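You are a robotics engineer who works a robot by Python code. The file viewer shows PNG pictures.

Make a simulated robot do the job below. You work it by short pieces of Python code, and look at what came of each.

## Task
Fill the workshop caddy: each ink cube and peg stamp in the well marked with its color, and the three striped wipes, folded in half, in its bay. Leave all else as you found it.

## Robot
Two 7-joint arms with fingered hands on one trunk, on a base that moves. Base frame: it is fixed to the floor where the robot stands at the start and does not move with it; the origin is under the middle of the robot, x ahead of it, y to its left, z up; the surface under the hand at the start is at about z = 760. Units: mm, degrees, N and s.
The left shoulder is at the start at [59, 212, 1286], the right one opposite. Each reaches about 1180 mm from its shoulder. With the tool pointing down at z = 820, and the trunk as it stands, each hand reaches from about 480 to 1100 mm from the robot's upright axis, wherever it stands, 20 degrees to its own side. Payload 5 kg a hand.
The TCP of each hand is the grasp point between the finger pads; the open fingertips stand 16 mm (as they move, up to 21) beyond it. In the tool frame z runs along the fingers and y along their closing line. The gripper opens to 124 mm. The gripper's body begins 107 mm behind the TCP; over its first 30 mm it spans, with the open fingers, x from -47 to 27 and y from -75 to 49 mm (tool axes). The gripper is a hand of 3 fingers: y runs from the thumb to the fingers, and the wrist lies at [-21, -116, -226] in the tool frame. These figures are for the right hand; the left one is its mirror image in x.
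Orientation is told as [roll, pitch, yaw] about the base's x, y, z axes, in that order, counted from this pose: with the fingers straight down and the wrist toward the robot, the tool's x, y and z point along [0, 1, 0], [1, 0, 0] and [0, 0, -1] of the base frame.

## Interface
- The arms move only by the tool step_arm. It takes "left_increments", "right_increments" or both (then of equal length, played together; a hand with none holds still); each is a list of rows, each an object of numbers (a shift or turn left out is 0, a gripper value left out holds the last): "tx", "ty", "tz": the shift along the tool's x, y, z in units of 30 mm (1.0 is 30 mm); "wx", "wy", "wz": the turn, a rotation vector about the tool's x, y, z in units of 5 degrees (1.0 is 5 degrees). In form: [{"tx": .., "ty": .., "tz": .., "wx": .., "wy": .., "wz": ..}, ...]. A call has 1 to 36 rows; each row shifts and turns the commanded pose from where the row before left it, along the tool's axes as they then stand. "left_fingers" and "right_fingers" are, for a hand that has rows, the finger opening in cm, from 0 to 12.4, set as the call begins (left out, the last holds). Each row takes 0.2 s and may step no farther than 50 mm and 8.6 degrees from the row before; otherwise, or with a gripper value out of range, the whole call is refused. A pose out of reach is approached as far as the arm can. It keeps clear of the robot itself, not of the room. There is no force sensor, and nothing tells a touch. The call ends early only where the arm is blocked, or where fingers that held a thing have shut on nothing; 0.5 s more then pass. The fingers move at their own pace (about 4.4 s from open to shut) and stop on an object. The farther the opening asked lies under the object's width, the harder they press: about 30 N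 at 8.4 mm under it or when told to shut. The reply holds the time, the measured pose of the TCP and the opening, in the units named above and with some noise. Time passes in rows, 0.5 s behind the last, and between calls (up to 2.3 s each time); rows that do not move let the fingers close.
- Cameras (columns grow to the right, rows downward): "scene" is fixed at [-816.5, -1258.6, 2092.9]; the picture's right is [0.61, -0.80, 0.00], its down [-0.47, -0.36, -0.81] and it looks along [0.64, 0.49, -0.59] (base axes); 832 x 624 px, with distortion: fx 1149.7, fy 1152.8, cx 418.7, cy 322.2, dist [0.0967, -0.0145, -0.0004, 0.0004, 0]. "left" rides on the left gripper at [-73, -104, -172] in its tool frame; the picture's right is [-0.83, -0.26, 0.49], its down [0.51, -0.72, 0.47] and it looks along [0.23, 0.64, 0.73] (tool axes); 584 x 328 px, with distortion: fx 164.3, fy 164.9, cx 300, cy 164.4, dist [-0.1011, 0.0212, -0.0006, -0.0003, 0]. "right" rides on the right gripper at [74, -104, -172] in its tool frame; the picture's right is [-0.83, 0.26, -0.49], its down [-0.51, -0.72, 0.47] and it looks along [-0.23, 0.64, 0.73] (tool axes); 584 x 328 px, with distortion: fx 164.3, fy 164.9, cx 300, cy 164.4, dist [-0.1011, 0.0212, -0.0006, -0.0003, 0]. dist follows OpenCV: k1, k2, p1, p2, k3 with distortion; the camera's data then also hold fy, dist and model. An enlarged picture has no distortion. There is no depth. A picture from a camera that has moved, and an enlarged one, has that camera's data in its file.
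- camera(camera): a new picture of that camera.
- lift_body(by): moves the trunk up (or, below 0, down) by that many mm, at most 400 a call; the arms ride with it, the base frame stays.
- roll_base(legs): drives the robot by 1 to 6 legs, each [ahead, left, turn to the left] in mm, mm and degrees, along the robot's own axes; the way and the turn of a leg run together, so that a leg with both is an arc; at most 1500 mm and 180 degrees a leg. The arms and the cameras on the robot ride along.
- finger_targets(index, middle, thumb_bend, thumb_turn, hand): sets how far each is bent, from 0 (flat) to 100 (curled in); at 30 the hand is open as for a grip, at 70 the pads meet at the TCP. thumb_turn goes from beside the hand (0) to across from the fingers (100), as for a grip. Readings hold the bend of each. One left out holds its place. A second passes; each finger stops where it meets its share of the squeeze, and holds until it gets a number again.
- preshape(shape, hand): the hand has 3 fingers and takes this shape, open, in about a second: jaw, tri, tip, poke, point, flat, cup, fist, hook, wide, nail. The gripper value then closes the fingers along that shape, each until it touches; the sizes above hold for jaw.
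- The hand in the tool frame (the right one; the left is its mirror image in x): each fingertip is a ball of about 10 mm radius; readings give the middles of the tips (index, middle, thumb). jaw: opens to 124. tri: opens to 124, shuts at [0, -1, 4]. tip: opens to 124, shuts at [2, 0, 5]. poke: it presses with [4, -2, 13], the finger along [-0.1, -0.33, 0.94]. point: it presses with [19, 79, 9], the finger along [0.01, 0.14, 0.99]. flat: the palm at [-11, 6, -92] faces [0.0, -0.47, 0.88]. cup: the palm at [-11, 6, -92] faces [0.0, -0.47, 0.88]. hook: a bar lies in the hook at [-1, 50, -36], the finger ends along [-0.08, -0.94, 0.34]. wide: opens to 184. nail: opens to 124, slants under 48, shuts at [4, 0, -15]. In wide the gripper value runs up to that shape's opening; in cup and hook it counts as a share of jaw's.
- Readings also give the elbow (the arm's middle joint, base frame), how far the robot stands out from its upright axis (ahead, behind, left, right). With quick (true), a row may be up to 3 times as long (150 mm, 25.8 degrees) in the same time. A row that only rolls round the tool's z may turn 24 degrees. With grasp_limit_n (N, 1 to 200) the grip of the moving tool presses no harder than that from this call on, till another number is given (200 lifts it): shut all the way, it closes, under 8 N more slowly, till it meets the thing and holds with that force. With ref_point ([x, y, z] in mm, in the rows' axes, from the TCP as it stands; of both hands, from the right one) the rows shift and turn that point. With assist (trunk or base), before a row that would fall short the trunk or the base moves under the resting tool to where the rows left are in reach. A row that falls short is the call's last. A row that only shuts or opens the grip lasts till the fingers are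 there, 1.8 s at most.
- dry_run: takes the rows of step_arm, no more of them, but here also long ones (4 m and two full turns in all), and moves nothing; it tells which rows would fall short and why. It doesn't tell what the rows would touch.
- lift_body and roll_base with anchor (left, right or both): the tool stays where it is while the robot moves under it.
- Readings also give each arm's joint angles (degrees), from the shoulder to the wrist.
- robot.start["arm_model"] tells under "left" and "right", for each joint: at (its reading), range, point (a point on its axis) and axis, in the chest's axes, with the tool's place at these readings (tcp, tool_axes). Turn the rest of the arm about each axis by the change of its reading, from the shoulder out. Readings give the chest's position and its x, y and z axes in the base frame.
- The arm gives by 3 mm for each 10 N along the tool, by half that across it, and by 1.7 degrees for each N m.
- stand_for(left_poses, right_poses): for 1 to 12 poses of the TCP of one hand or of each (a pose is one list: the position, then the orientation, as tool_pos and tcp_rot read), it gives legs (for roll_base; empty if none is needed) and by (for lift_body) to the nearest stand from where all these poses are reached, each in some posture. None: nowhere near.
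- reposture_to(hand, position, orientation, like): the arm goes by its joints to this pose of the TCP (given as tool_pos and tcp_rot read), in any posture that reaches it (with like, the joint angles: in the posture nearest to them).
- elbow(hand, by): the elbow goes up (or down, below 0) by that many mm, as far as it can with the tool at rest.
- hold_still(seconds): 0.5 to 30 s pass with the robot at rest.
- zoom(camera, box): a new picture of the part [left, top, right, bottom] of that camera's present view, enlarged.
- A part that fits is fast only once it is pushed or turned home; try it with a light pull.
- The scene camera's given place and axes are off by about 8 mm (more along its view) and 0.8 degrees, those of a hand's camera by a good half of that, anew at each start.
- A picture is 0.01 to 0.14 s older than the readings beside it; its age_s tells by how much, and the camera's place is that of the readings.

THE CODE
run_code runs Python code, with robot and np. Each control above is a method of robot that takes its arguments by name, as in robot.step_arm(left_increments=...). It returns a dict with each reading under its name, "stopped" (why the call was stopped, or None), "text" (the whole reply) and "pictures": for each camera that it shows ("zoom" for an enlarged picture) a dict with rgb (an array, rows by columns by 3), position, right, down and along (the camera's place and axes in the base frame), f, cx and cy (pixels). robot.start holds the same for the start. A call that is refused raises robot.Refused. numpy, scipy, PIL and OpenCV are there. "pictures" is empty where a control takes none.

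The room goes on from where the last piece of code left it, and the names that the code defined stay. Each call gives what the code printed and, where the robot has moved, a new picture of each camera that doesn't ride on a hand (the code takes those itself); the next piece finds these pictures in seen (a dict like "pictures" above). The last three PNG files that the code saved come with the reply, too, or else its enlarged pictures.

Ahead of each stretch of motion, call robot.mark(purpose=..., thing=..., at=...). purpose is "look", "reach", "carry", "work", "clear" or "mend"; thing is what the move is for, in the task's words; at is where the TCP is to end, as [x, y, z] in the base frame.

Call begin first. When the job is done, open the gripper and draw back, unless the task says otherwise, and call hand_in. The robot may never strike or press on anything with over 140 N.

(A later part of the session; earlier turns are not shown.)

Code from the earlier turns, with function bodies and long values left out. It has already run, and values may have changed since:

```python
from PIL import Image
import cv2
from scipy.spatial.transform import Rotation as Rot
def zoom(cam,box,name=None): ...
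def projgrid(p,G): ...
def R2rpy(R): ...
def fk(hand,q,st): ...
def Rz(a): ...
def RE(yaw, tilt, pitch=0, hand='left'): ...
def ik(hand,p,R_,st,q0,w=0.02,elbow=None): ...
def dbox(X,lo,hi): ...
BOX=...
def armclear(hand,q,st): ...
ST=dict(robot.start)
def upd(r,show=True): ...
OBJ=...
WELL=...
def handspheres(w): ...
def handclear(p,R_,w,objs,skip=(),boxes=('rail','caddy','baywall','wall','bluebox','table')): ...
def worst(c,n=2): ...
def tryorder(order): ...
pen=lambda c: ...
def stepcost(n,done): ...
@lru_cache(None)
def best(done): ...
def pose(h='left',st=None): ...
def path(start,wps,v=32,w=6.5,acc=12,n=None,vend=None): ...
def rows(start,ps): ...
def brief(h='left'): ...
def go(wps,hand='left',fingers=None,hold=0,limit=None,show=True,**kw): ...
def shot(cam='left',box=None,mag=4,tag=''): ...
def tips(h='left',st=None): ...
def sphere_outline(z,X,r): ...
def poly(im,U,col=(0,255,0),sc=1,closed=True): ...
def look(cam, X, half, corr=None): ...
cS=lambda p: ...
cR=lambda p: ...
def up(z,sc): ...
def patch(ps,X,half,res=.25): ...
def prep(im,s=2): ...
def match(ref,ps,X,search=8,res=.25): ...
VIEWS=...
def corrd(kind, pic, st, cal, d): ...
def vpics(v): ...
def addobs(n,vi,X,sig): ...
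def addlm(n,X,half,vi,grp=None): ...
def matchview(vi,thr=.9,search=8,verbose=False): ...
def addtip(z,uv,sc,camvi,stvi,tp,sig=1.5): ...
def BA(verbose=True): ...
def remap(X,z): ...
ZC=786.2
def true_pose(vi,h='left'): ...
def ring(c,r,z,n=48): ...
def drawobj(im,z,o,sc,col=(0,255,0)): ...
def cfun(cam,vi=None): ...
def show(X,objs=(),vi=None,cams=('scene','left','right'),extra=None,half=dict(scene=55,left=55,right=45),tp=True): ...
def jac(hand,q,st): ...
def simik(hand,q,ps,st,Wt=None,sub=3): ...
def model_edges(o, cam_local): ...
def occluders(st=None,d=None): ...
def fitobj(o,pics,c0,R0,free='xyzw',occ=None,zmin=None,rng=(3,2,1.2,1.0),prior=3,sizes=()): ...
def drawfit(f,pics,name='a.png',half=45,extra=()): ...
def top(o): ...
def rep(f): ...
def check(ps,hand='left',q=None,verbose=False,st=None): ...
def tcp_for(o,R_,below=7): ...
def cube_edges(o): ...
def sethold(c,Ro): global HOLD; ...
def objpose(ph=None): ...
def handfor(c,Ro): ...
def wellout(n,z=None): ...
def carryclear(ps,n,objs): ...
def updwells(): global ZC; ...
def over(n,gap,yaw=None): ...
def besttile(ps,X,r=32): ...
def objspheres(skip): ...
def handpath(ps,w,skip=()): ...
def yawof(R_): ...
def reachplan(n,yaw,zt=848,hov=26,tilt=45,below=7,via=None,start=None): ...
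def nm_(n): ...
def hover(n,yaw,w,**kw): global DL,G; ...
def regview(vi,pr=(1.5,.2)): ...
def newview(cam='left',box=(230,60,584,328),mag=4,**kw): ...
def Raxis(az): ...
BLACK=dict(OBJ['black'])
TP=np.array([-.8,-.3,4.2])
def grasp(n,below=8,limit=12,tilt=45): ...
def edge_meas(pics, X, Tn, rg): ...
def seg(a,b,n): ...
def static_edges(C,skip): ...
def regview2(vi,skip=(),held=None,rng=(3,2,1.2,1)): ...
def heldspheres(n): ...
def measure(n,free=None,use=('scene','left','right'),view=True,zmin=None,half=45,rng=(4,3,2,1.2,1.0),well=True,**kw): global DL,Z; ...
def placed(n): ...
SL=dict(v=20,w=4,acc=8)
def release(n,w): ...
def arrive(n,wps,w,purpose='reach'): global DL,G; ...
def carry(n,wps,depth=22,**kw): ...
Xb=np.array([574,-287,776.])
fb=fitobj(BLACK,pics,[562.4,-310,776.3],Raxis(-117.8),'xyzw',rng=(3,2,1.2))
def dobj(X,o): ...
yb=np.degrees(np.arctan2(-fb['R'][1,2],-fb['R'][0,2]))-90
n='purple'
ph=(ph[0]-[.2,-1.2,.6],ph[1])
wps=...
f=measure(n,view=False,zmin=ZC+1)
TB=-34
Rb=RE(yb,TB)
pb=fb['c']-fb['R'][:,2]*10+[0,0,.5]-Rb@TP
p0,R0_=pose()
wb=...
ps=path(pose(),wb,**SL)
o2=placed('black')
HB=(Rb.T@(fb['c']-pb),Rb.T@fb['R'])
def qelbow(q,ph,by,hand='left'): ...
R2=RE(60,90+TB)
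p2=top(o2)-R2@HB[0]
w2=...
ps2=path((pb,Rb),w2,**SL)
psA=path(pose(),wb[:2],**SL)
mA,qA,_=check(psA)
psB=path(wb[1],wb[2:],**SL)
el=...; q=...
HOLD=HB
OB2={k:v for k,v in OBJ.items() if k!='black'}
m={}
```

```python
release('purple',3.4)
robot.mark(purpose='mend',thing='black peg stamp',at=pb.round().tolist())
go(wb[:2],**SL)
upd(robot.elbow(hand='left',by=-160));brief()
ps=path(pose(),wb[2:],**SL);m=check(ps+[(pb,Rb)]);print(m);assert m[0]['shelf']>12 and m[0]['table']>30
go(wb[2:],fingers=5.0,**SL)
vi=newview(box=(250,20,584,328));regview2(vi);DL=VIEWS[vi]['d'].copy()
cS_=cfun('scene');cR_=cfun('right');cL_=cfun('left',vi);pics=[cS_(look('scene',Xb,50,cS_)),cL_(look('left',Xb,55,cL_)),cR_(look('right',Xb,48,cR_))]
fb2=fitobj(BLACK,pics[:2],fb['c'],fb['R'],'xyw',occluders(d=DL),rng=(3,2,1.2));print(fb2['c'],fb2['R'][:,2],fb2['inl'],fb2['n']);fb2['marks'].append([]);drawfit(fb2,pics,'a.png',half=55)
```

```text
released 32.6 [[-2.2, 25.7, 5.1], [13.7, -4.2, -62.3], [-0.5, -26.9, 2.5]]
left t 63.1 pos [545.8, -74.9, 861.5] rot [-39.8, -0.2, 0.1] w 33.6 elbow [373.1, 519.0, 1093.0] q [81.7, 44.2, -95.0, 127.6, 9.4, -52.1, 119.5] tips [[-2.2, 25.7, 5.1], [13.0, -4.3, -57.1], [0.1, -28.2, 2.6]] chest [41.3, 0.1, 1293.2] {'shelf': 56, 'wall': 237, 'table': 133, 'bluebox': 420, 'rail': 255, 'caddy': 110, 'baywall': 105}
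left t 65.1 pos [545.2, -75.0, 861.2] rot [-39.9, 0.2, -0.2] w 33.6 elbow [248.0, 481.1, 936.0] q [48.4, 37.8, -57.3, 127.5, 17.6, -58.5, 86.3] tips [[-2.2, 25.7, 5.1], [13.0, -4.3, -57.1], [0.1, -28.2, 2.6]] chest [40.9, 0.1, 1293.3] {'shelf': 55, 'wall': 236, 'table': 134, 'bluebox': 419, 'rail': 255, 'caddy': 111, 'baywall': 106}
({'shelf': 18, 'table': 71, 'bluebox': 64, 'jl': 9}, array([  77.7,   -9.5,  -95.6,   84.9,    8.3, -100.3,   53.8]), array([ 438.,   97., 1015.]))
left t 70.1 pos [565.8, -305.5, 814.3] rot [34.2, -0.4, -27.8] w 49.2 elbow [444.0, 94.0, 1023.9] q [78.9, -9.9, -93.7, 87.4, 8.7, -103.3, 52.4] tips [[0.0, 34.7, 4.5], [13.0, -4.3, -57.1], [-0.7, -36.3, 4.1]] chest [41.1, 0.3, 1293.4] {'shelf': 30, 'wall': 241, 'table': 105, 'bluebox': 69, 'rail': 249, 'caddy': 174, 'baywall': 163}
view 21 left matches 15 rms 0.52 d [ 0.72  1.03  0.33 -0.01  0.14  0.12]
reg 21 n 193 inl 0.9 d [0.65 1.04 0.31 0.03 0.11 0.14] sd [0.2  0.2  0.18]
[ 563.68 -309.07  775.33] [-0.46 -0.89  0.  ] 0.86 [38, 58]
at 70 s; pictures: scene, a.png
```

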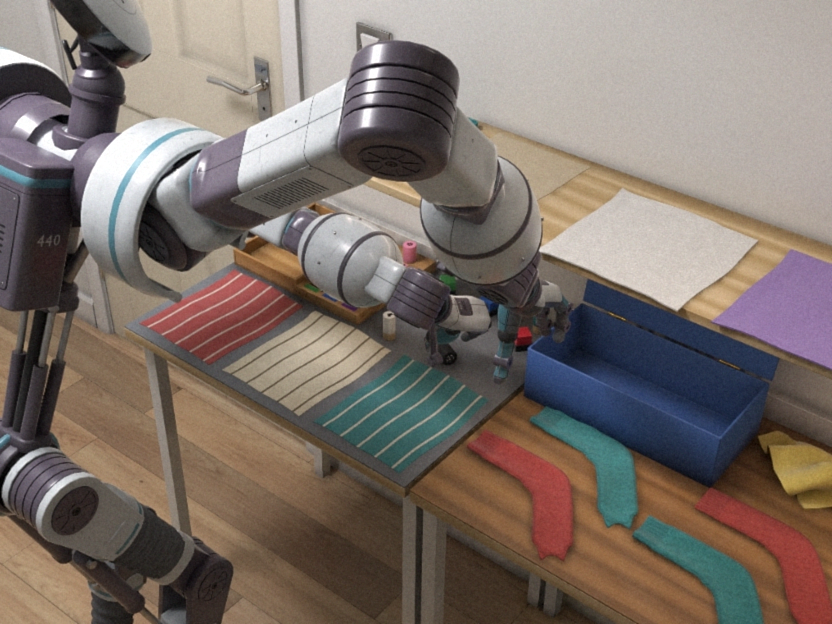

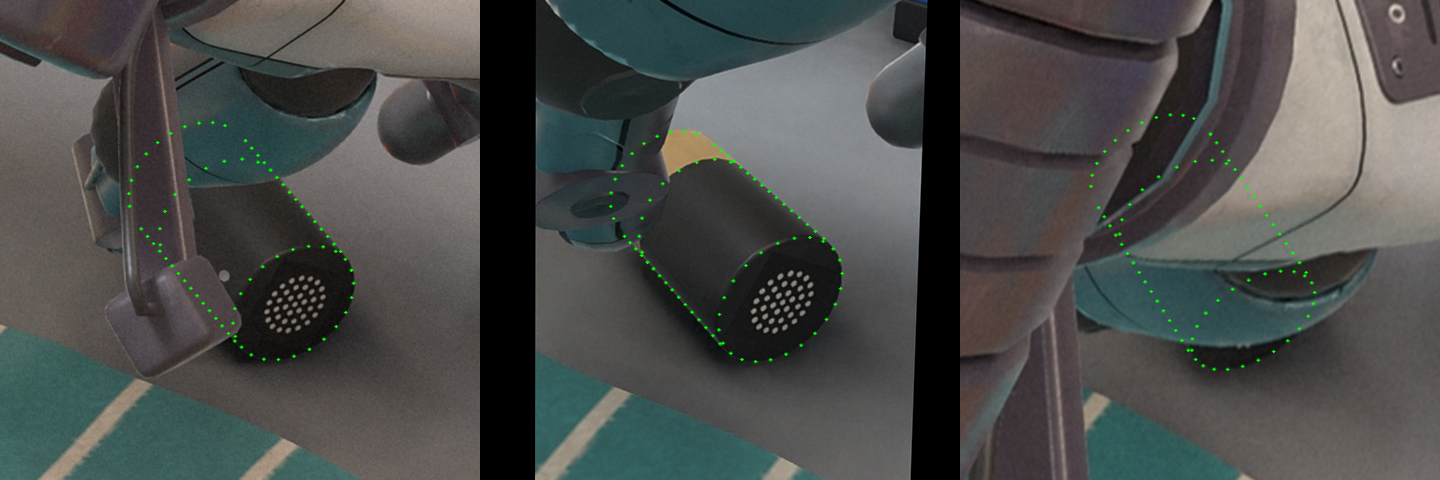

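```python
n='black';cb_=(fb['c']+fb2['c'])/2;pb=cb_-fb['R'][:,2]*10+[0,0,.2]-Rb@TP-DL[:3]
go([(pb+[0,0,18],Rb),(pb,Rb)],v=14,acc=7,vend=4)
upd(robot.step_arm(left_increments=[{'tx':0}],left_fingers=0,grasp_limit_n=15));brief()
cS_=cfun('scene');cL_=cfun('left');pics=[cS_(look('scene',Xb,50,cS_)),cL_(look('left',Xb,55,cL_))]
fb3=fitobj(BLACK,pics,cb_,fb['R'],'xyzw',occluders(d=DL),rng=(3,2,1.2));print(fb3['c'],fb3['R'][:,2],fb3['inl'],fb3['n']);drawfit(fb3,pics,'a.png',half=55)
sethold(fb3['c'],fb3['R']);print(HOLD[0],HOLD[1][:,2])
```

```text
left t 71.6 pos [567.1, -301.9, 779.2] rot [33.9, 0.2, -27.8] w 49.2 elbow [426.1, 99.0, 997.9] q [74.8, -9.3, -92.9, 84.9, 5.0, -100.5, 50.8] tips [[0.0, 34.7, 4.5], [13.0, -4.3, -57.1], [-0.7, -36.3, 4.1]] chest [40.8, -0.1, 1294.2] {'shelf': 56, 'wall': 239, 'table': 70, 'bluebox': 64, 'rail': 236, 'caddy': 155, 'baywall': 147}
left t 73.3 pos [567.0, -302.0, 779.4] rot [33.8, 0.2, -27.8] w 26.4 elbow [426.1, 99.0, 997.9] q [74.8, -9.3, -92.9, 84.9, 5.0, -100.5, 50.8] tips [[-2.0, 21.2, 5.0], [12.5, -3.8, -63.6], [0.3, -25.3, 3.5]] chest [40.7, -0.1, 1294.2] {'shelf': 56, 'wall': 239, 'table': 70, 'bluebox': 64, 'rail': 236, 'caddy': 155, 'baywall': 147}
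[ 561.21 -308.3   775.68] [-0.5  -0.87  0.  ] 0.85 [18, 30]
[-8.95 -2.17 -1.5 ] [-0.83 -0.03 -0.56]
at 73 s; pictures: scene, a.png
```

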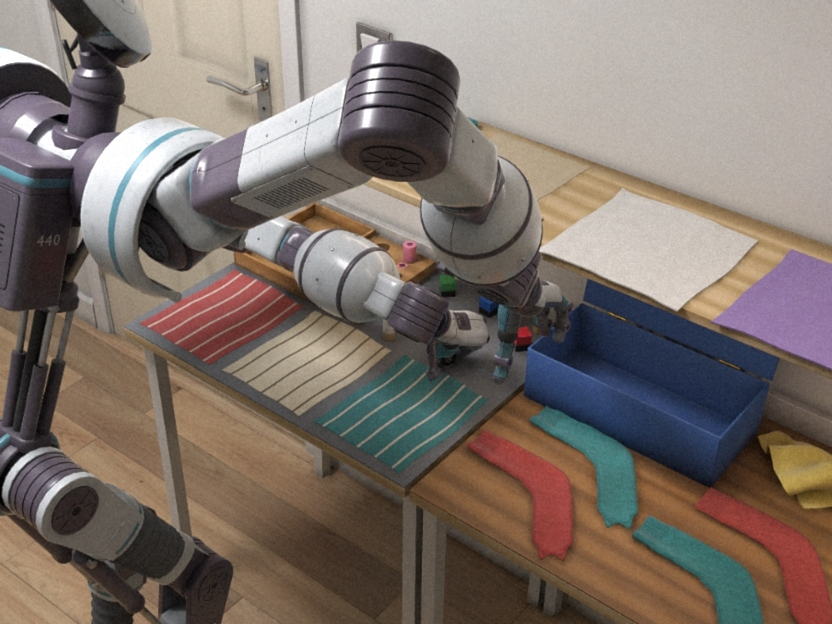

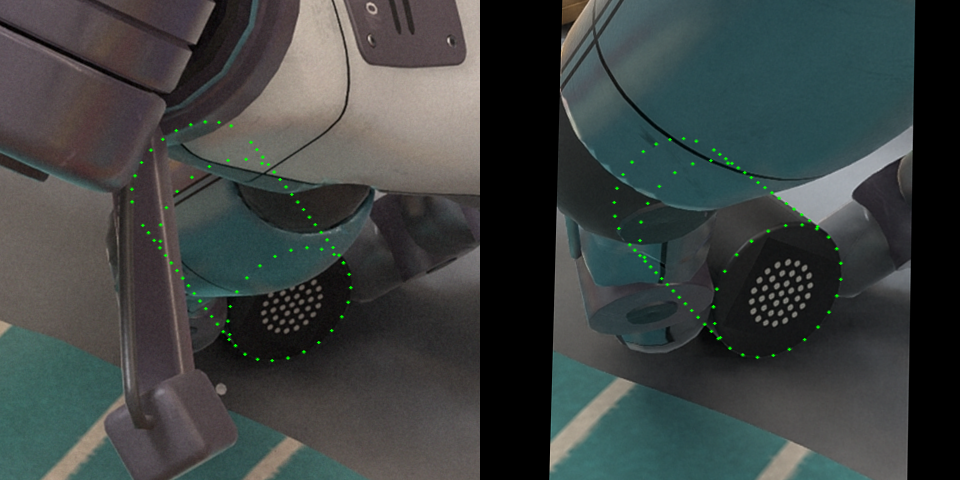

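```python
LYING=OBJ['black'];OBJ['black']=dict(BLACK);OBJ['black']['p']=np.array([0.,-2000]);p0,R0_=pose()
w2=[(p0+[-3,0,35],R0_),((522,-295,848),RE(-15,-5)),((565,-285,862),RE(8,42)),((630,-235,866),RE(25,90+TB))]
ps=path(pose(),w2,**SL);m=check(ps);print(len(ps),m,handpath(ps[3:],28,['black']));assert m[0]['shelf']>12 and m[0]['table']>30
robot.mark(purpose='mend',thing='black peg stamp',at=[770,17,820])
go(w2,**SL)
f=measure('black',well=False,rng=(6,4,3,2,1.2,1))
```

```text
31 ({'shelf': 22, 'table': -3, 'bluebox': 64, 'jl': 10}, array([ 40.9,   9.3, -54.9, 110.3, -17.8, -61.3, 109.2]), array([227., 260., 840.])) [('table', 51), ('white', 69), ('bluebox', 77), ('yellow', 97)]
Traceback (most recent call last):
  File "code46", line 3, in <module>
    ps=path(pose(),w2,**SL);m=check(ps);print(len(ps),m,handpath(ps[3:],28,['black']));assert m[0]['shelf']>12 and m[0]['table']>30
                                                                                              ^^^^^^^^^^^^^^^^^^^^^^^^^^^^^^^^^^^^^
AssertionError
at 73 s; pictures: none, as the robot has not moved
```

```python
wA=[(p0+[-3,0,35],R0_),((520,-295,845),RE(-15,-5)),((530,-290,858),RE(-4,22))]
mA,qA,elA=check(path(pose(),wA,**SL));print(mA,elA)
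R2=RE(60,90+TB);p2=top(o2)-R2@HOLD[0]
wB=[((580,-275,862),RE(14,50)),((660,-200,865),RE(30,90+TB)),((712,-110,872),RE(48,90+TB)),((722,-10,868),RE(58,90+TB)),(p2+[-5,-2,36],R2),(p2+[0,0,22],R2)]
for by in(60,90,120):
    q=qelbow(qA,wA[-1],by);print(by,armclear('left',q,ST)['shelf'],check(path(wA[-1],wB,**SL)+[(p2,R2)],q=q))
```

```text
{'shelf': 26, 'table': 49, 'bluebox': 64, 'jl': 10} [342. 228. 899.]
60 19 ({'shelf': 21, 'table': 40, 'caddy': 37, 'baywall': 23, 'jl': 31}, array([ 46.5,  21.9, -51.8, 102.7, -26.1, -73.4, 137.7]), array([262., 364., 879.]))
90 12 ({'shelf': 14, 'table': 61, 'caddy': 37, 'baywall': 23, 'jl': 29}, array([ 51.3,  24.9, -58.4, 102.7, -23.4, -75.8, 143.2]), array([289., 386., 903.]))
120 2 ({'shelf': 4, 'table': 61, 'caddy': 37, 'baywall': 23, 'jl': 24}, array([ 56. ,  27.2, -64.7, 102.7, -20.7, -77.7, 148.1]), array([313., 401., 926.]))
at 73 s; pictures: none, as the robot has not moved
```

```python
robot.mark(purpose='mend',thing='black peg stamp',at=[770,17,820])
go(wA,**SL);upd(robot.elbow(hand='left',by=75));brief()
f=measure('black',well=False,free='xyzuvw',rng=(6,4,3,2,1.2,1));print(pose()[1].T@f['R'][:,2],HOLD[1][:,2])
```

```text
left t 77.6 pos [529.7, -289.7, 857.8] rot [-21.7, 0.0, -3.9] w 25.8 elbow [394.9, 248.1, 944.0] q [66.3, 8.5, -76.6, 111.4, 11.4, -85.0, 89.1] tips [[-2.0, 21.2, 5.0], [13.5, -1.2, -70.5], [-1.0, -25.9, 2.2]] chest [41.0, -0.0, 1293.2] {'shelf': 23, 'wall': 249, 'table': 94, 'bluebox': 189, 'rail': 274, 'caddy': 163, 'baywall': 153}
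left t 78.7 pos [530.1, -290.5, 858.0] rot [-21.8, -0.1, -3.9] w 25.8 elbow [450.8, 260.0, 1012.9] q [77.8, 10.1, -87.3, 111.4, 17.3, -81.9, 101.2] tips [[-2.0, 21.2, 5.0], [13.5, -1.2, -70.5], [-1.0, -25.9, 2.2]] chest [41.2, -0.0, 1293.4] {'shelf': 4, 'wall': 249, 'table': 151, 'bluebox': 189, 'rail': 274, 'caddy': 177, 'baywall': 176}
view 22 left matches 7 rms 0.16 d [ 0.86  0.5   0.34 -0.01 -0.    0.08]
reg 22 n 127 inl 0.91 d [ 0.88  0.53  0.38 -0.02  0.    0.07] sd [0.36 0.36 0.53]
view 23 right matches 19 rms 0.3 d [-1.33  0.79 -0.11 -0.1  -0.06 -0.02]
c [ 528.87 -298.57  862.86] eul [ -0.73 -33.36  86.37] n [59, 32, 53] inl 0.9 sd [0.14 0.1  0.17 0.36 3.3  5.01]
moved [ 1.46 -0.48  0.15] axis [ -2.72 -31.39  47.86] bottom [ 531.38 -269.53  818.6 ] to well [240.29 287.3 ] gap 33.3 in hand [-9.76 -1.52 -0.93]
[-0.82 -0.01 -0.57] [-0.83 -0.03 -0.56]
at 79 s; pictures: scene, a.png
```

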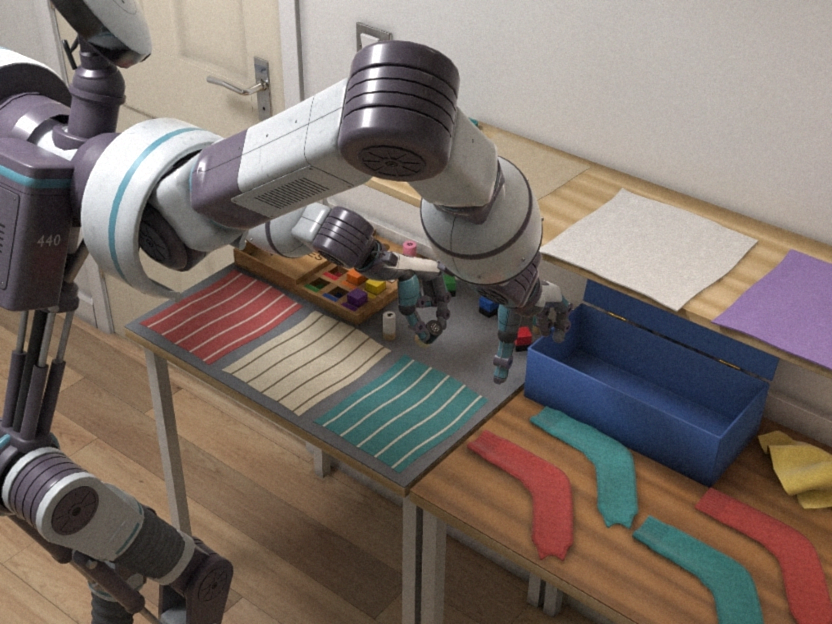

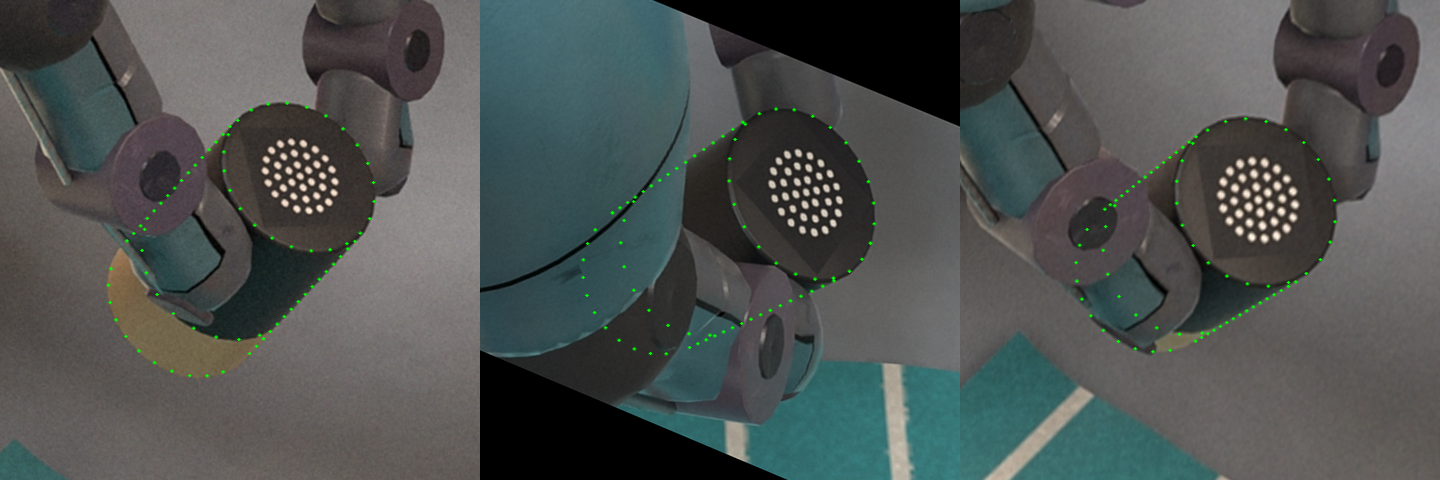

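```python
sethold(f['c'],f['R']);HOLD0=HOLD
def upright(n,yaw,tilt_hint,gap):
    R_=RE(yaw,tilt_hint);a=R_@HOLD[1][:,2];ax=np.cross(a,[0,0,1.]);R_=Rot.from_rotvec(ax/np.linalg.norm(ax)*np.arcsin(np.linalg.norm(ax))).as_matrix()@R_
    return np.array([*WELL[n],ZC+OBJ[n]['h']+gap])-R_@HOLD[0],R_
ph=upright('black',60,56,7);print(ph[0],R2rpy(ph[1]));ph=(ph[0]-[-.5,-.5,.5],ph[1])
wB=[((555,-280,856),RE(8,46)),((655,-205,860),RE(30,55)),((712,-110,866),RE(48,55)),((722,-10,862),RE(58,55)),(ph[0]+[-6,-2,12],ph[1]),ph]
ps=path(pose(),wB,vend=4,**SL);print(len(ps),check(ps+[(ph[0]-[0,0,20],ph[1])],verbose=False),carryclear(ps[6:],'black',OBJ))
Q=simik('left',ST['left_joint angles'],ps,ST);print([armclear('left',q,ST)['shelf'] for q in Q])
```

```text
[768.41  20.35 836.74] [-55.16   0.49  60.  ]
31 ({'shelf': 5, 'table': 64, 'caddy': 40, 'baywall': 26, 'jl': 26}, array([ 55.1,  26.7, -62.9, 103.1, -20.1, -78. , 146. ]), array([310., 398., 921.])) [('o-cad', 6), ('h-rail', 19), ('pink', 20), ('h-wall', 20), ('h-baywall', 29)]
[5, 10, 18, 26, 35, 43, 52, 61, 59, 54, 49, 44, 42, 40, 39, 38, 37, 36, 34, 34, 34, 34, 35, 36, 37, 39, 43, 48, 55, 61, 64]
at 79 s; pictures: none, as the robot has not moved
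```

```python
go(wB,vend=4,hold=1,**SL)
f=measure('black')
```

```text
left t 85.2 pos [768.6, 21.0, 834.9] rot [-54.9, 0.4, 59.9] w 25.4 elbow [313.1, 400.0, 925.1] q [55.8, 26.9, -62.3, 104.8, -18.8, -79.5, 144.4] tips [[-2.0, 21.2, 5.0], [13.5, -1.2, -70.5], [-0.3, -24.8, 4.6]] chest [40.9, -0.0, 1293.6] {'shelf': 66, 'wall': 92, 'table': 82, 'bluebox': 421, 'rail': 104, 'caddy': 58, 'baywall': 44}
view 24 left matches 2 rms 0.13 d [-0.39 -0.13 -0.15  0.    0.    0.01]
reg 24 n 41 inl 1.0 d [-0.42 -0.2  -0.09 -0.01  0.    0.  ] sd [0.38 0.28 0.76]
view 25 right matches 27 rms 0.33 d [-1.56  0.64 -0.69 -0.06 -0.14  0.  ]
c [771.32  17.87 843.1 ] eul [ -0.2   -1.1  150.07] n [48, 29, 50] inl 0.89 sd [0.25 0.17 0.21 0.36 0.39]
moved [-0.57 -0.51 -0.32] axis [ 0.86 -0.72 57.29] bottom [770.52  18.54 790.12] to well [ 1.15 -0.76] gap 4.8 in hand [-9.19 -1.02 -1.34]
at 85 s; pictures: scene, a.png
```

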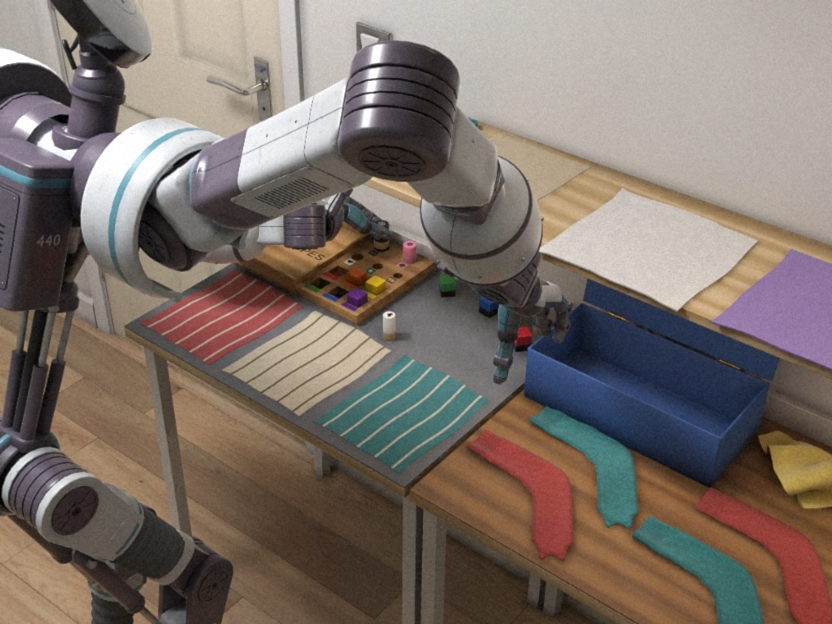

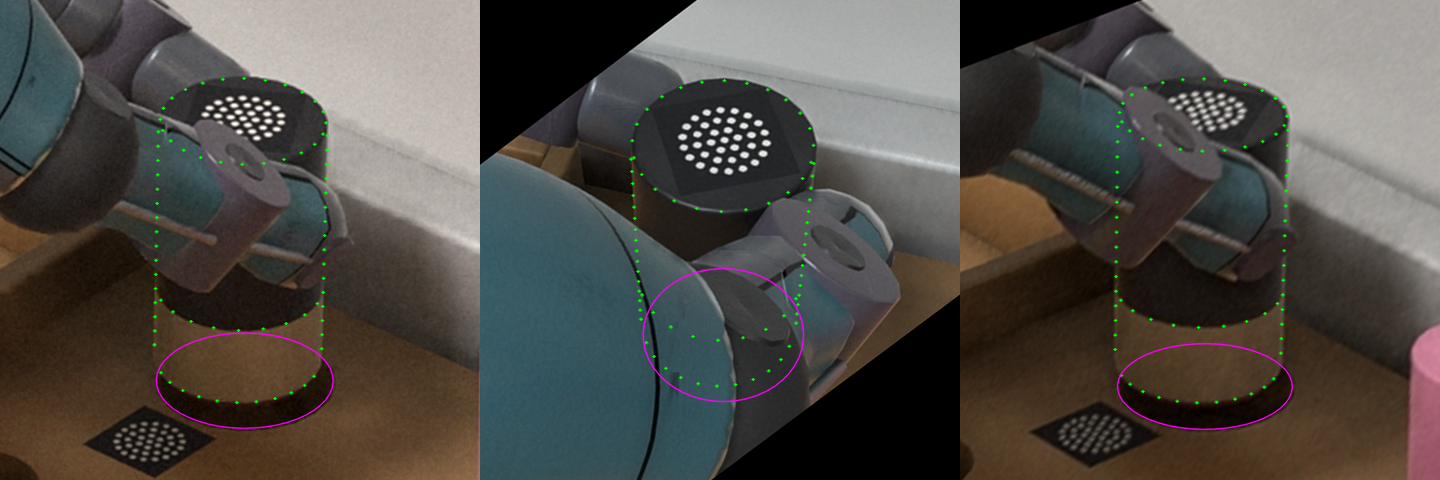

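```python
n='black';sethold(f['c']-[.2,.2,-.15],f['R'])
go([over(n,2.5),over(n,-6)],v=4,acc=3)
f=measure(n,view=False,zmin=ZC+1)
```

```text
left t 86.5 pos [769.9, 20.8, 824.5] rot [-56.1, 0.8, 59.9] w 25.4 elbow [309.9, 400.1, 922.9] q [55.3, 27.0, -62.8, 103.7, -20.0, -77.8, 146.5] tips [[-2.0, 21.2, 5.0], [13.5, -1.2, -70.5], [-0.3, -24.8, 4.6]] chest [41.1, 0.1, 1293.5] {'shelf': 78, 'wall': 92, 'table': 70, 'bluebox': 421, 'rail': 97, 'caddy': 46, 'baywall': 32}
c [772.41  17.85 832.64] eul [ -1.2    1.07 150.07] n [32, 30, 36] inl 0.86 sd [0.24 0.16 0.22 0.51 0.48]
moved [ 0.11  0.24 -0.3 ] axis [-1.52 -0.51 57.28] bottom [773.82  18.32 779.66] to well [-2.14 -0.54] gap -5.6 in hand [-9.   -1.02 -1.33]
at 87 s; pictures: scene, a.png
```

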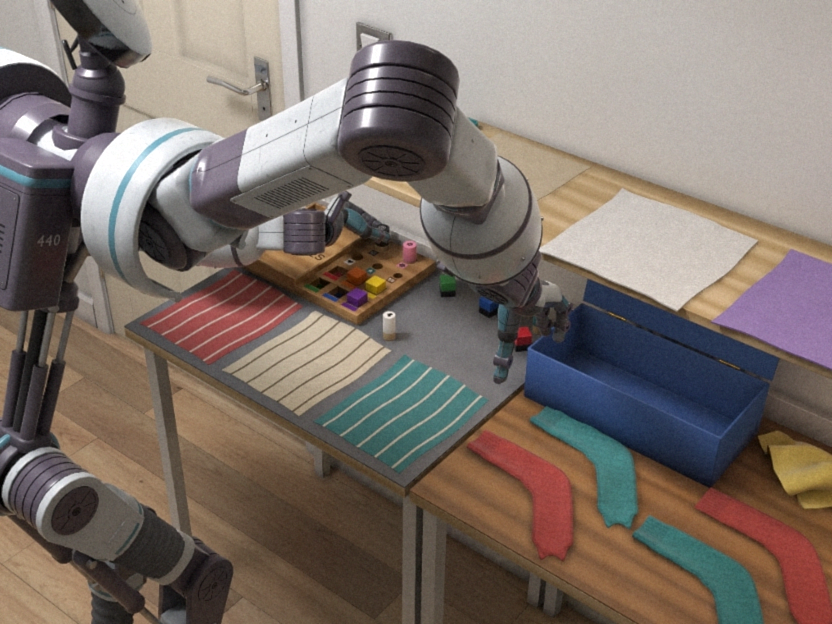

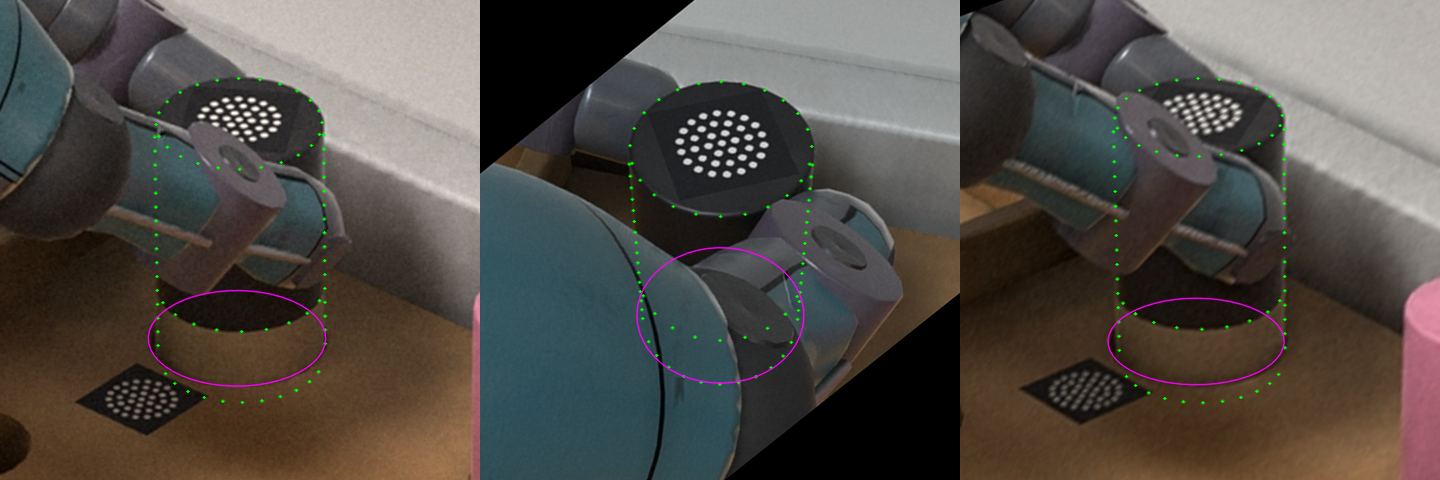

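```python
p,R_=pose();go([(p+[-.7,.2,-8.5],R_)],v=5,acc=4)
f=measure(n,view=False,zmin=ZC+1)
# wall cross-section: project the views on the plane y=-270 style strips
def planeview(ps,x,yr,zr,res=.3):
    Y,Zz=np.meshgrid(np.arange(yr[1],yr[0],-res),np.arange(zr[1],zr[0],-res));G_=np.stack([np.full_like(Y,x)+(Y+270)*.0244,Y,Zz],-1);out=np.zeros(Y.shape+(3,),np.uint8);best=np.zeros(Y.shape)
    for p in ps:
        u,v=projgrid(p,G_);h,w=p['rgb'].shape[:2];m=(u>1)&(u<w-2)&(v>1)&(v<h-2)&(p['f']>best);out[m]=cv2.remap(p['rgb'],u,v,cv2.INTER_LINEAR)[m];best[m]=p['f']
    return out
ims=[]
for i in(1,3,7,14,21,2):
    ps=vpics(VIEWS[i]);print(i,ps[-1]['position']);im=planeview(ps,805.,(-420,-360),(720,860),.25)
    for z_ in range(720,860,10): cv2.putText(im,str(z_),(0,int((860-z_)/.25)+3),0,.3,(255,255,0),1)
    ims.append(im)
Image.fromarray(np.concatenate(ims,1)).save('b.png')
```

```text
left t 87.4 pos [769.3, 20.5, 815.9] rot [-56.0, 0.8, 59.9] w 26.2 elbow [307.0, 398.9, 919.8] q [54.8, 26.8, -62.9, 103.0, -20.6, -77.1, 146.9] tips [[-2.0, 21.2, 5.0], [13.5, -1.2, -70.5], [-1.6, -25.5, 3.6]] chest [41.1, -0.0, 1293.5] {'shelf': 86, 'wall': 93, 'table': 61, 'bluebox': 418, 'rail': 95, 'caddy': 37, 'baywall': 23}
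c [771.74  17.41 825.38] eul [  0.3    0.42 150.08] n [30, 34, 34] inl 0.9 sd [0.23 0.15 0.2  0.45 0.44]
moved [0.03 0.11 1.04] axis [-0.21  0.47 57.3 ] bottom [771.93  16.97 772.38] to well [-0.26  0.81] gap -12.9 in hand [-10.11  -1.2   -2.09]
1 [ 500.78  -61.23 1084.35]
3 [ 445.85    9.89 1054.65]
7 [ 571.13 -343.87 1003.03]
14 [ 554.12 -176.48  988.96]
21 [ 406.15 -394.09  912.79]
2 [ 310.1  -475.8  1165.85]
at 87 s; pictures: scene, a.png, b.png
```

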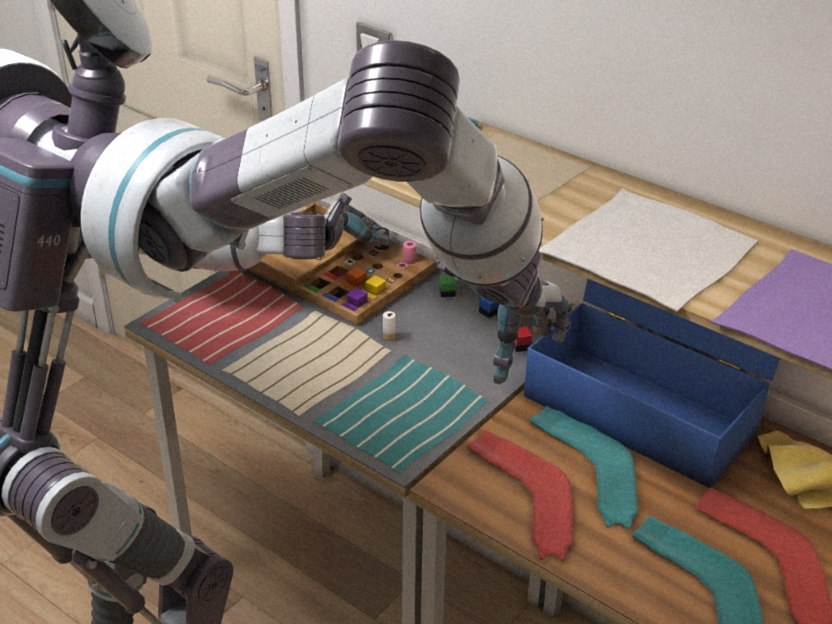

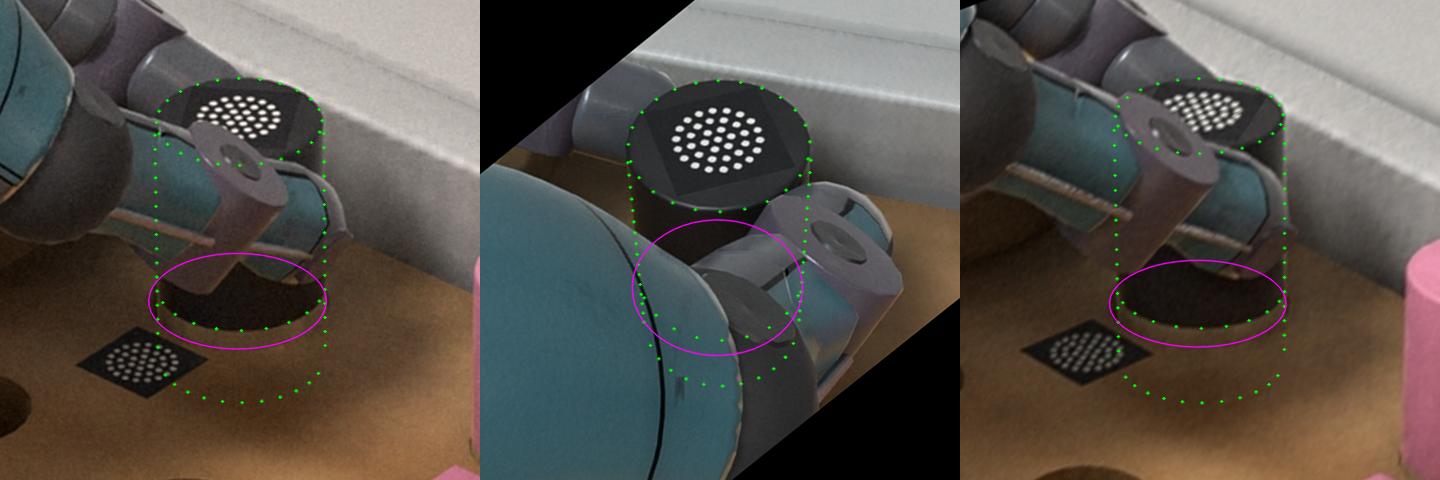

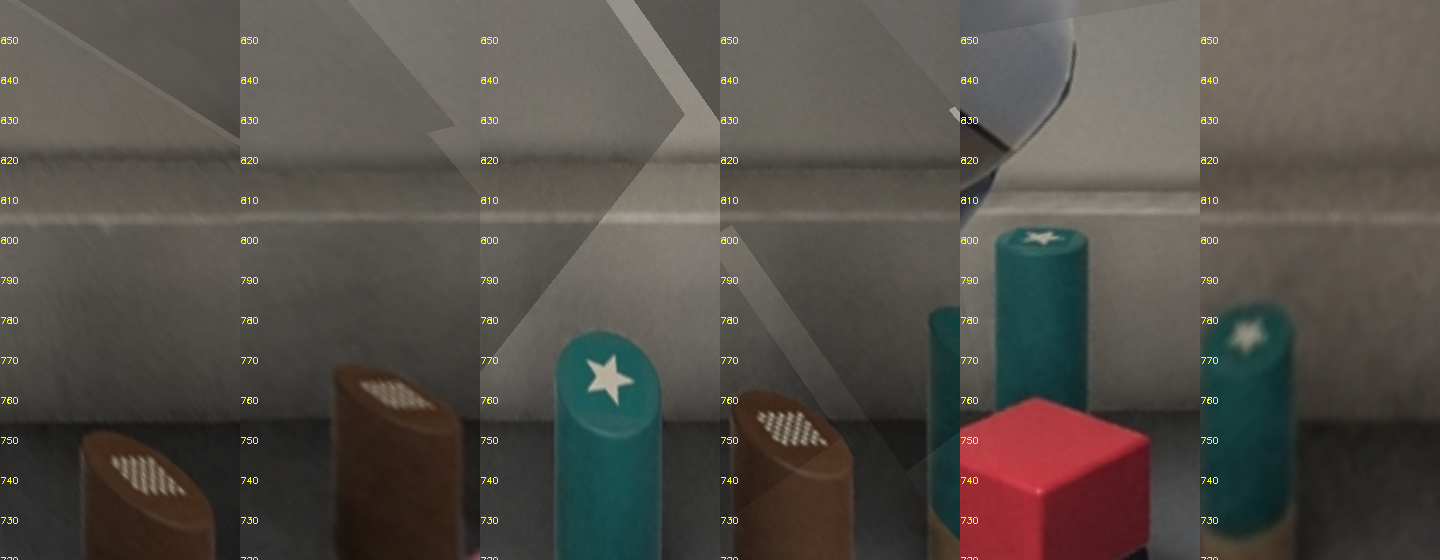

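```python
BOX['rail']=([803.5,-2000,740],[900,2000,808]);BOX['wall']=([819,-2000,0],[900,2000,2500])
OBJ['black']=placed('black');o=OBJ['blue']
for yaw in(-6,0,6,12):
    R_=RE(yaw,45);p=tcp_for(o,R_,6);print(yaw,[worst(handclear(p,R_,w,OBJ,['blue']),3) for w in(40,)])
p0,R0_=pose();Rg=RE(2,45);pg=tcp_for(o,Rg,6)
wps=[(p0+[-3,0,26],R0_),((735,-10,865),RE(52,52)),((705,-110,858),RE(32,47)),((715,-215,838),RE(10,45)),(pg+[-3,0,26],Rg)]
ps=path(pose(),wps,**SL);print(len(ps),check(ps+[(pg,Rg)]),handpath(ps[3:],42))
for n_,y in(('brown',25),('red',51),('teal',45),('green',45)):
    R_=RE(y,45);p=tcp_for(OBJ[n_],R_,7);print(n_,worst(handclear(p,R_,OBJ[n_]['d']+14,OBJ,[n_]),3))
```

```text
-6 [[('rail', -1), ('wall', 5), ('table', 16)]]
0 [[('rail', 2), ('wall', 13), ('table', 16)]]
6 [[('rail', 5), ('table', 16), ('wall', 16)]]
12 [[('rail', 7), ('table', 16), ('wall', 20)]]
21 ({'shelf': 28, 'wall': 41, 'table': 55, 'rail': 45, 'caddy': 43, 'baywall': 29, 'jl': 25}, array([ 73.6,  14.2, -79.3,  83.4,  16.8, -38.3, 103.6]), array([430., 295., 992.])) [('blue', 13), ('wall', 16), ('rail', 16), ('black', 24)]
brown [('blue', 16), ('red', 26), ('rail', 30)]
red [('brown', 13), ('table', 15), ('teal', 27)]
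teal [('brown', 2), ('red', 16), ('rail', 18)]
green [('table', 15), ('caddy', 16), ('rail', 19)]
at 87 s; pictures: none, as the robot has not moved
```

```python
Rg=RE(4,45);pg=tcp_for(o,Rg,6)
wps=[(p0+[-3,0,26],R0_),((733,-10,866),RE(52,52)),((703,-110,860),RE(32,47)),((712,-215,840),RE(12,45)),(pg+[-3,0,26],Rg)]
release('black',4.2)
n='blue';vi=arrive(n,wps,4.2)
Z=show(top(OBJ[n]),[OBJ[n]],vi,cams=('right','left'));zoom('scene',[330,215,450,305],'c.png');
```

```text
released 44.8 [[-0.7, 30.8, 4.8], [12.5, -4.1, -56.9], [-0.7, -31.8, 3.2]]
left t 93.7 pos [745.9, -268.3, 816.3] rot [-45.0, -0.1, 4.2] w 44.8 elbow [430.0, 296.8, 993.8] q [73.5, 14.5, -77.8, 86.7, 15.5, -42.9, 105.3] tips [[-0.7, 30.8, 4.8], [12.5, -4.1, -56.9], [0.4, -32.4, 3.1]] chest [40.7, 0.0, 1293.9] {'shelf': 45, 'wall': 47, 'table': 80, 'bluebox': 227, 'rail': 66, 'caddy': 83, 'baywall': 82}
view 26 left matches 2 rms 0.14 d [ 0.42  0.42  0.06 -0.01 -0.    0.  ]
reg 26 n 118 inl 0.95 d [ 0.13  0.61  0.41 -0.03  0.03  0.02] sd [0.35 0.44 0.59]
at 94 s; pictures: scene, a.png, b.png, c.png
```

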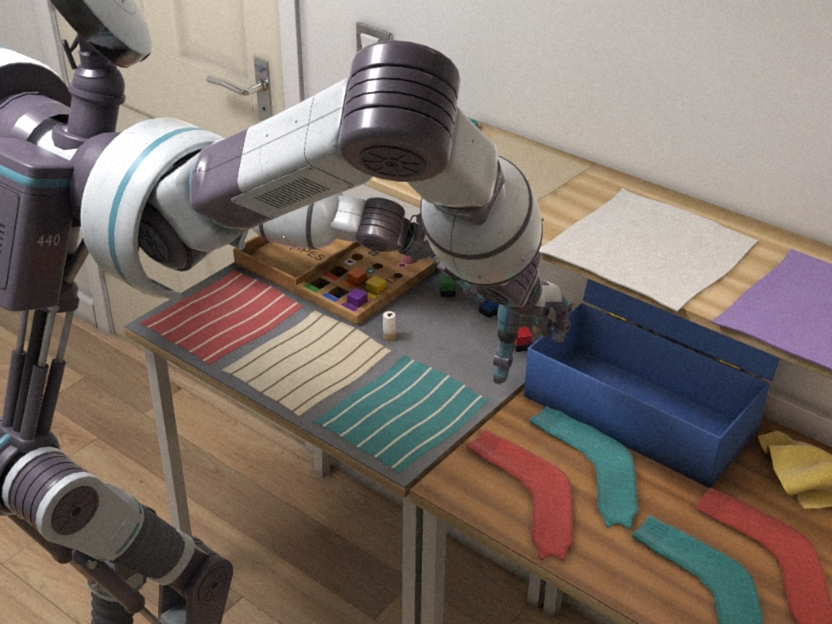

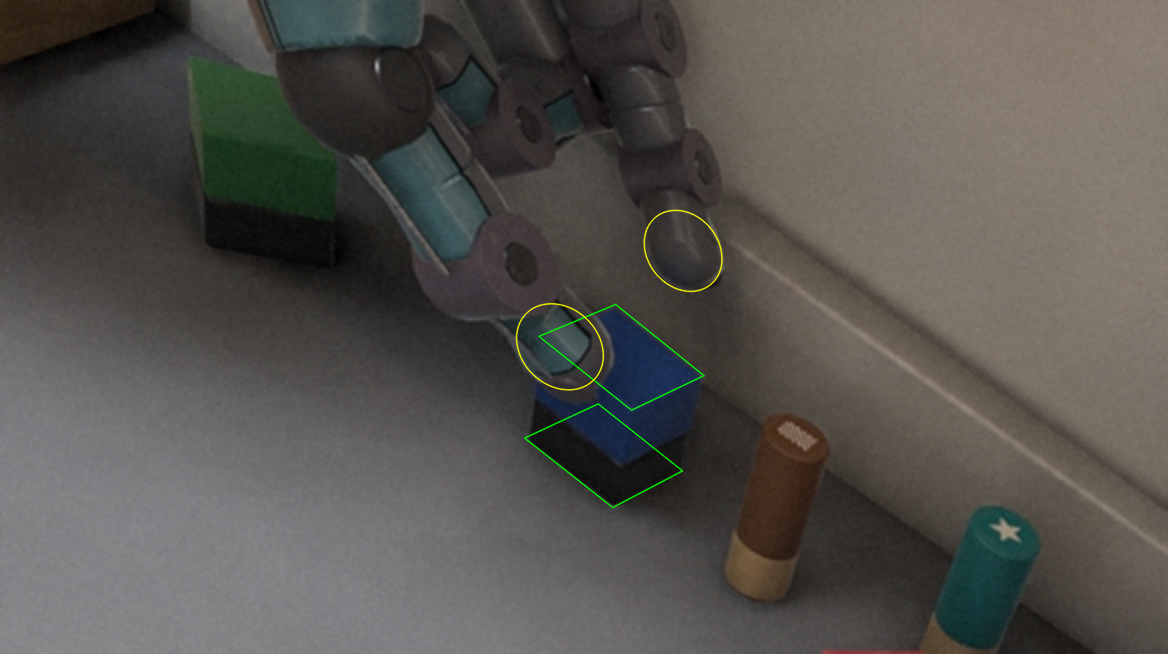

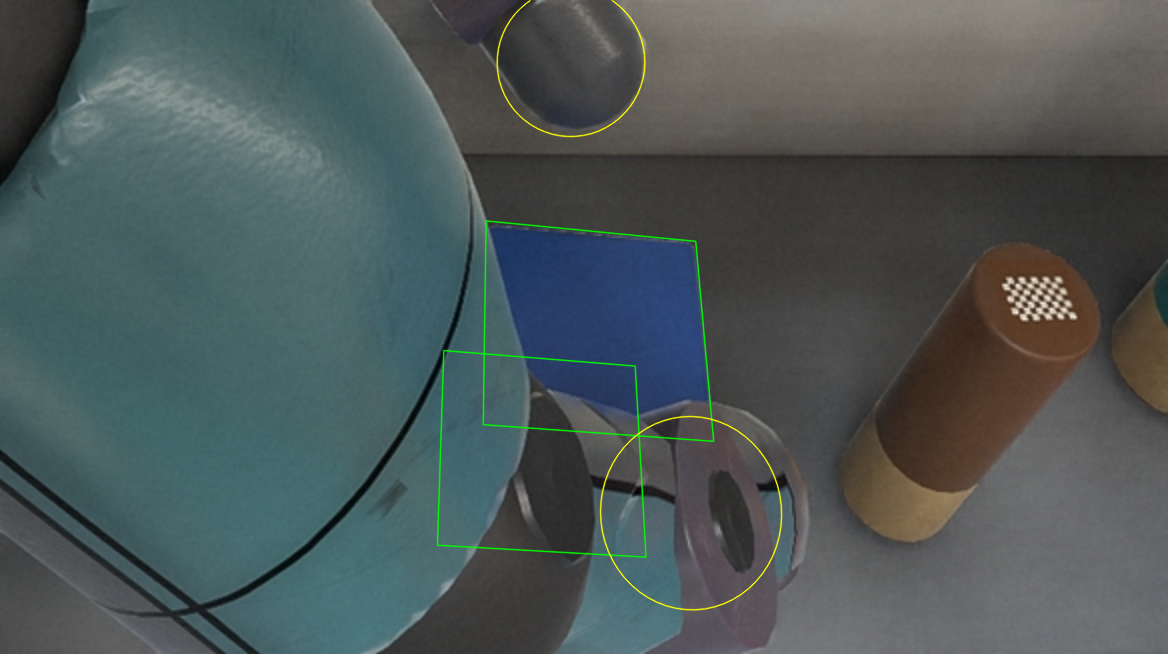

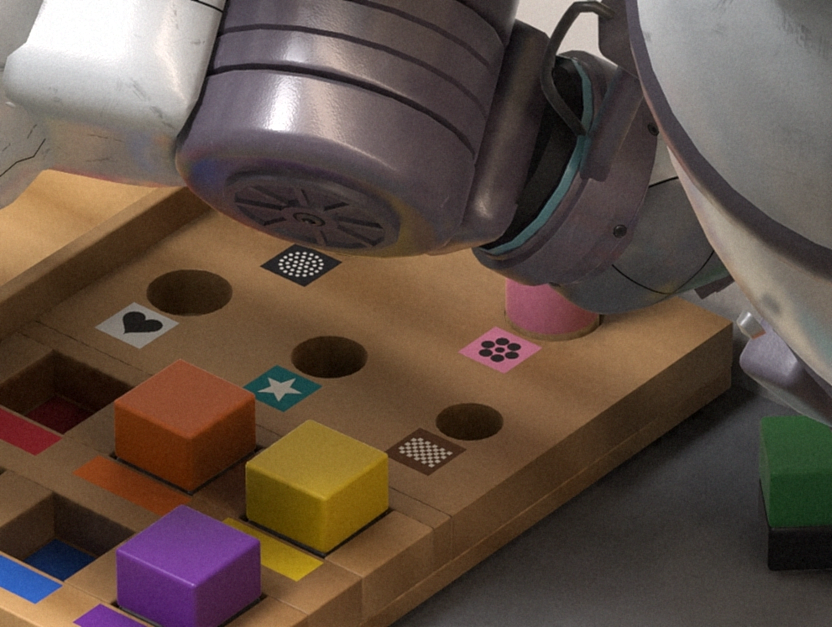

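```python
grasp('blue',below=6)
f=measure(n,view=False,well=False,free='xyw',use=('left','right'),prior=4);sethold(f['c'],f['R'])
ph=over(n,5);ph=(ph[0]-[.2,-1.2,.3],ph[1]);p0,R0_=pose();y1=yawof(ph[1]);print(y1)
wps=[(p0+[-6,0,26],R0_),((695,-235,836),RE(y1,45)),((650,-140,852),RE(y1,45)),((605,-50,854),RE(y1,45)),(ph[0]+[0,-1,22],ph[1]),ph]
ps=path(pose(),wps,vend=4,**SL);print(len(ps),check(ps),carryclear(ps[2:],n,OBJ))
```

```text
left t 95.1 pos [747.1, -269.1, 790.8] rot [-45.0, -0.1, 4.2] w 44.8 elbow [425.0, 292.0, 985.0] q [72.5, 13.8, -78.4, 84.1, 13.8, -40.5, 106.0] tips [[-0.7, 30.8, 4.8], [12.5, -4.1, -56.9], [0.4, -32.4, 3.1]] chest [40.9, 0.0, 1293.4] {'shelf': 67, 'wall': 45, 'table': 55, 'bluebox': 225, 'rail': 48, 'caddy': 65, 'baywall': 64}
left t 96.8 pos [747.2, -268.8, 790.6] rot [-45.0, -0.1, 4.2] w 27.4 elbow [424.0, 292.0, 985.0] q [72.4, 13.8, -78.4, 84.1, 13.8, -40.6, 106.0] tips [[-3.0, 22.7, 4.8], [11.9, -4.1, -63.7], [0.7, -22.0, 3.5]] chest [40.9, 0.0, 1293.4] {'shelf': 68, 'wall': 46, 'table': 54, 'bluebox': 225, 'rail': 48, 'caddy': 64, 'baywall': 63}
c [ 749.32 -272.01  794.44] eul [-0.   0.  -6.4] n [43, 61] inl 0.88 sd [0.12 0.09 0.58]
moved [1.4  0.01 0.  ] axis [-0.   0.  57.3] bottom [ 749.32 -272.01  759.44] to well [-159.72  255.24] gap -25.8 in hand [-5.23  1.71  0.37]
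9.195104289682728
22 ({'shelf': 32, 'wall': 46, 'table': 60, 'rail': 52, 'caddy': 62, 'baywall': 47, 'jl': 20}, array([ 59.6,  48.4, -74.1, 122.6,   4.5, -45.9, 114.8]), array([ 273.,  546., 1016.])) [('o-cad', 4), ('h-orange', 15), ('purple', 15), ('yellow', 18), ('orange', 20)]
at 97 s; pictures: scene, a.png
```

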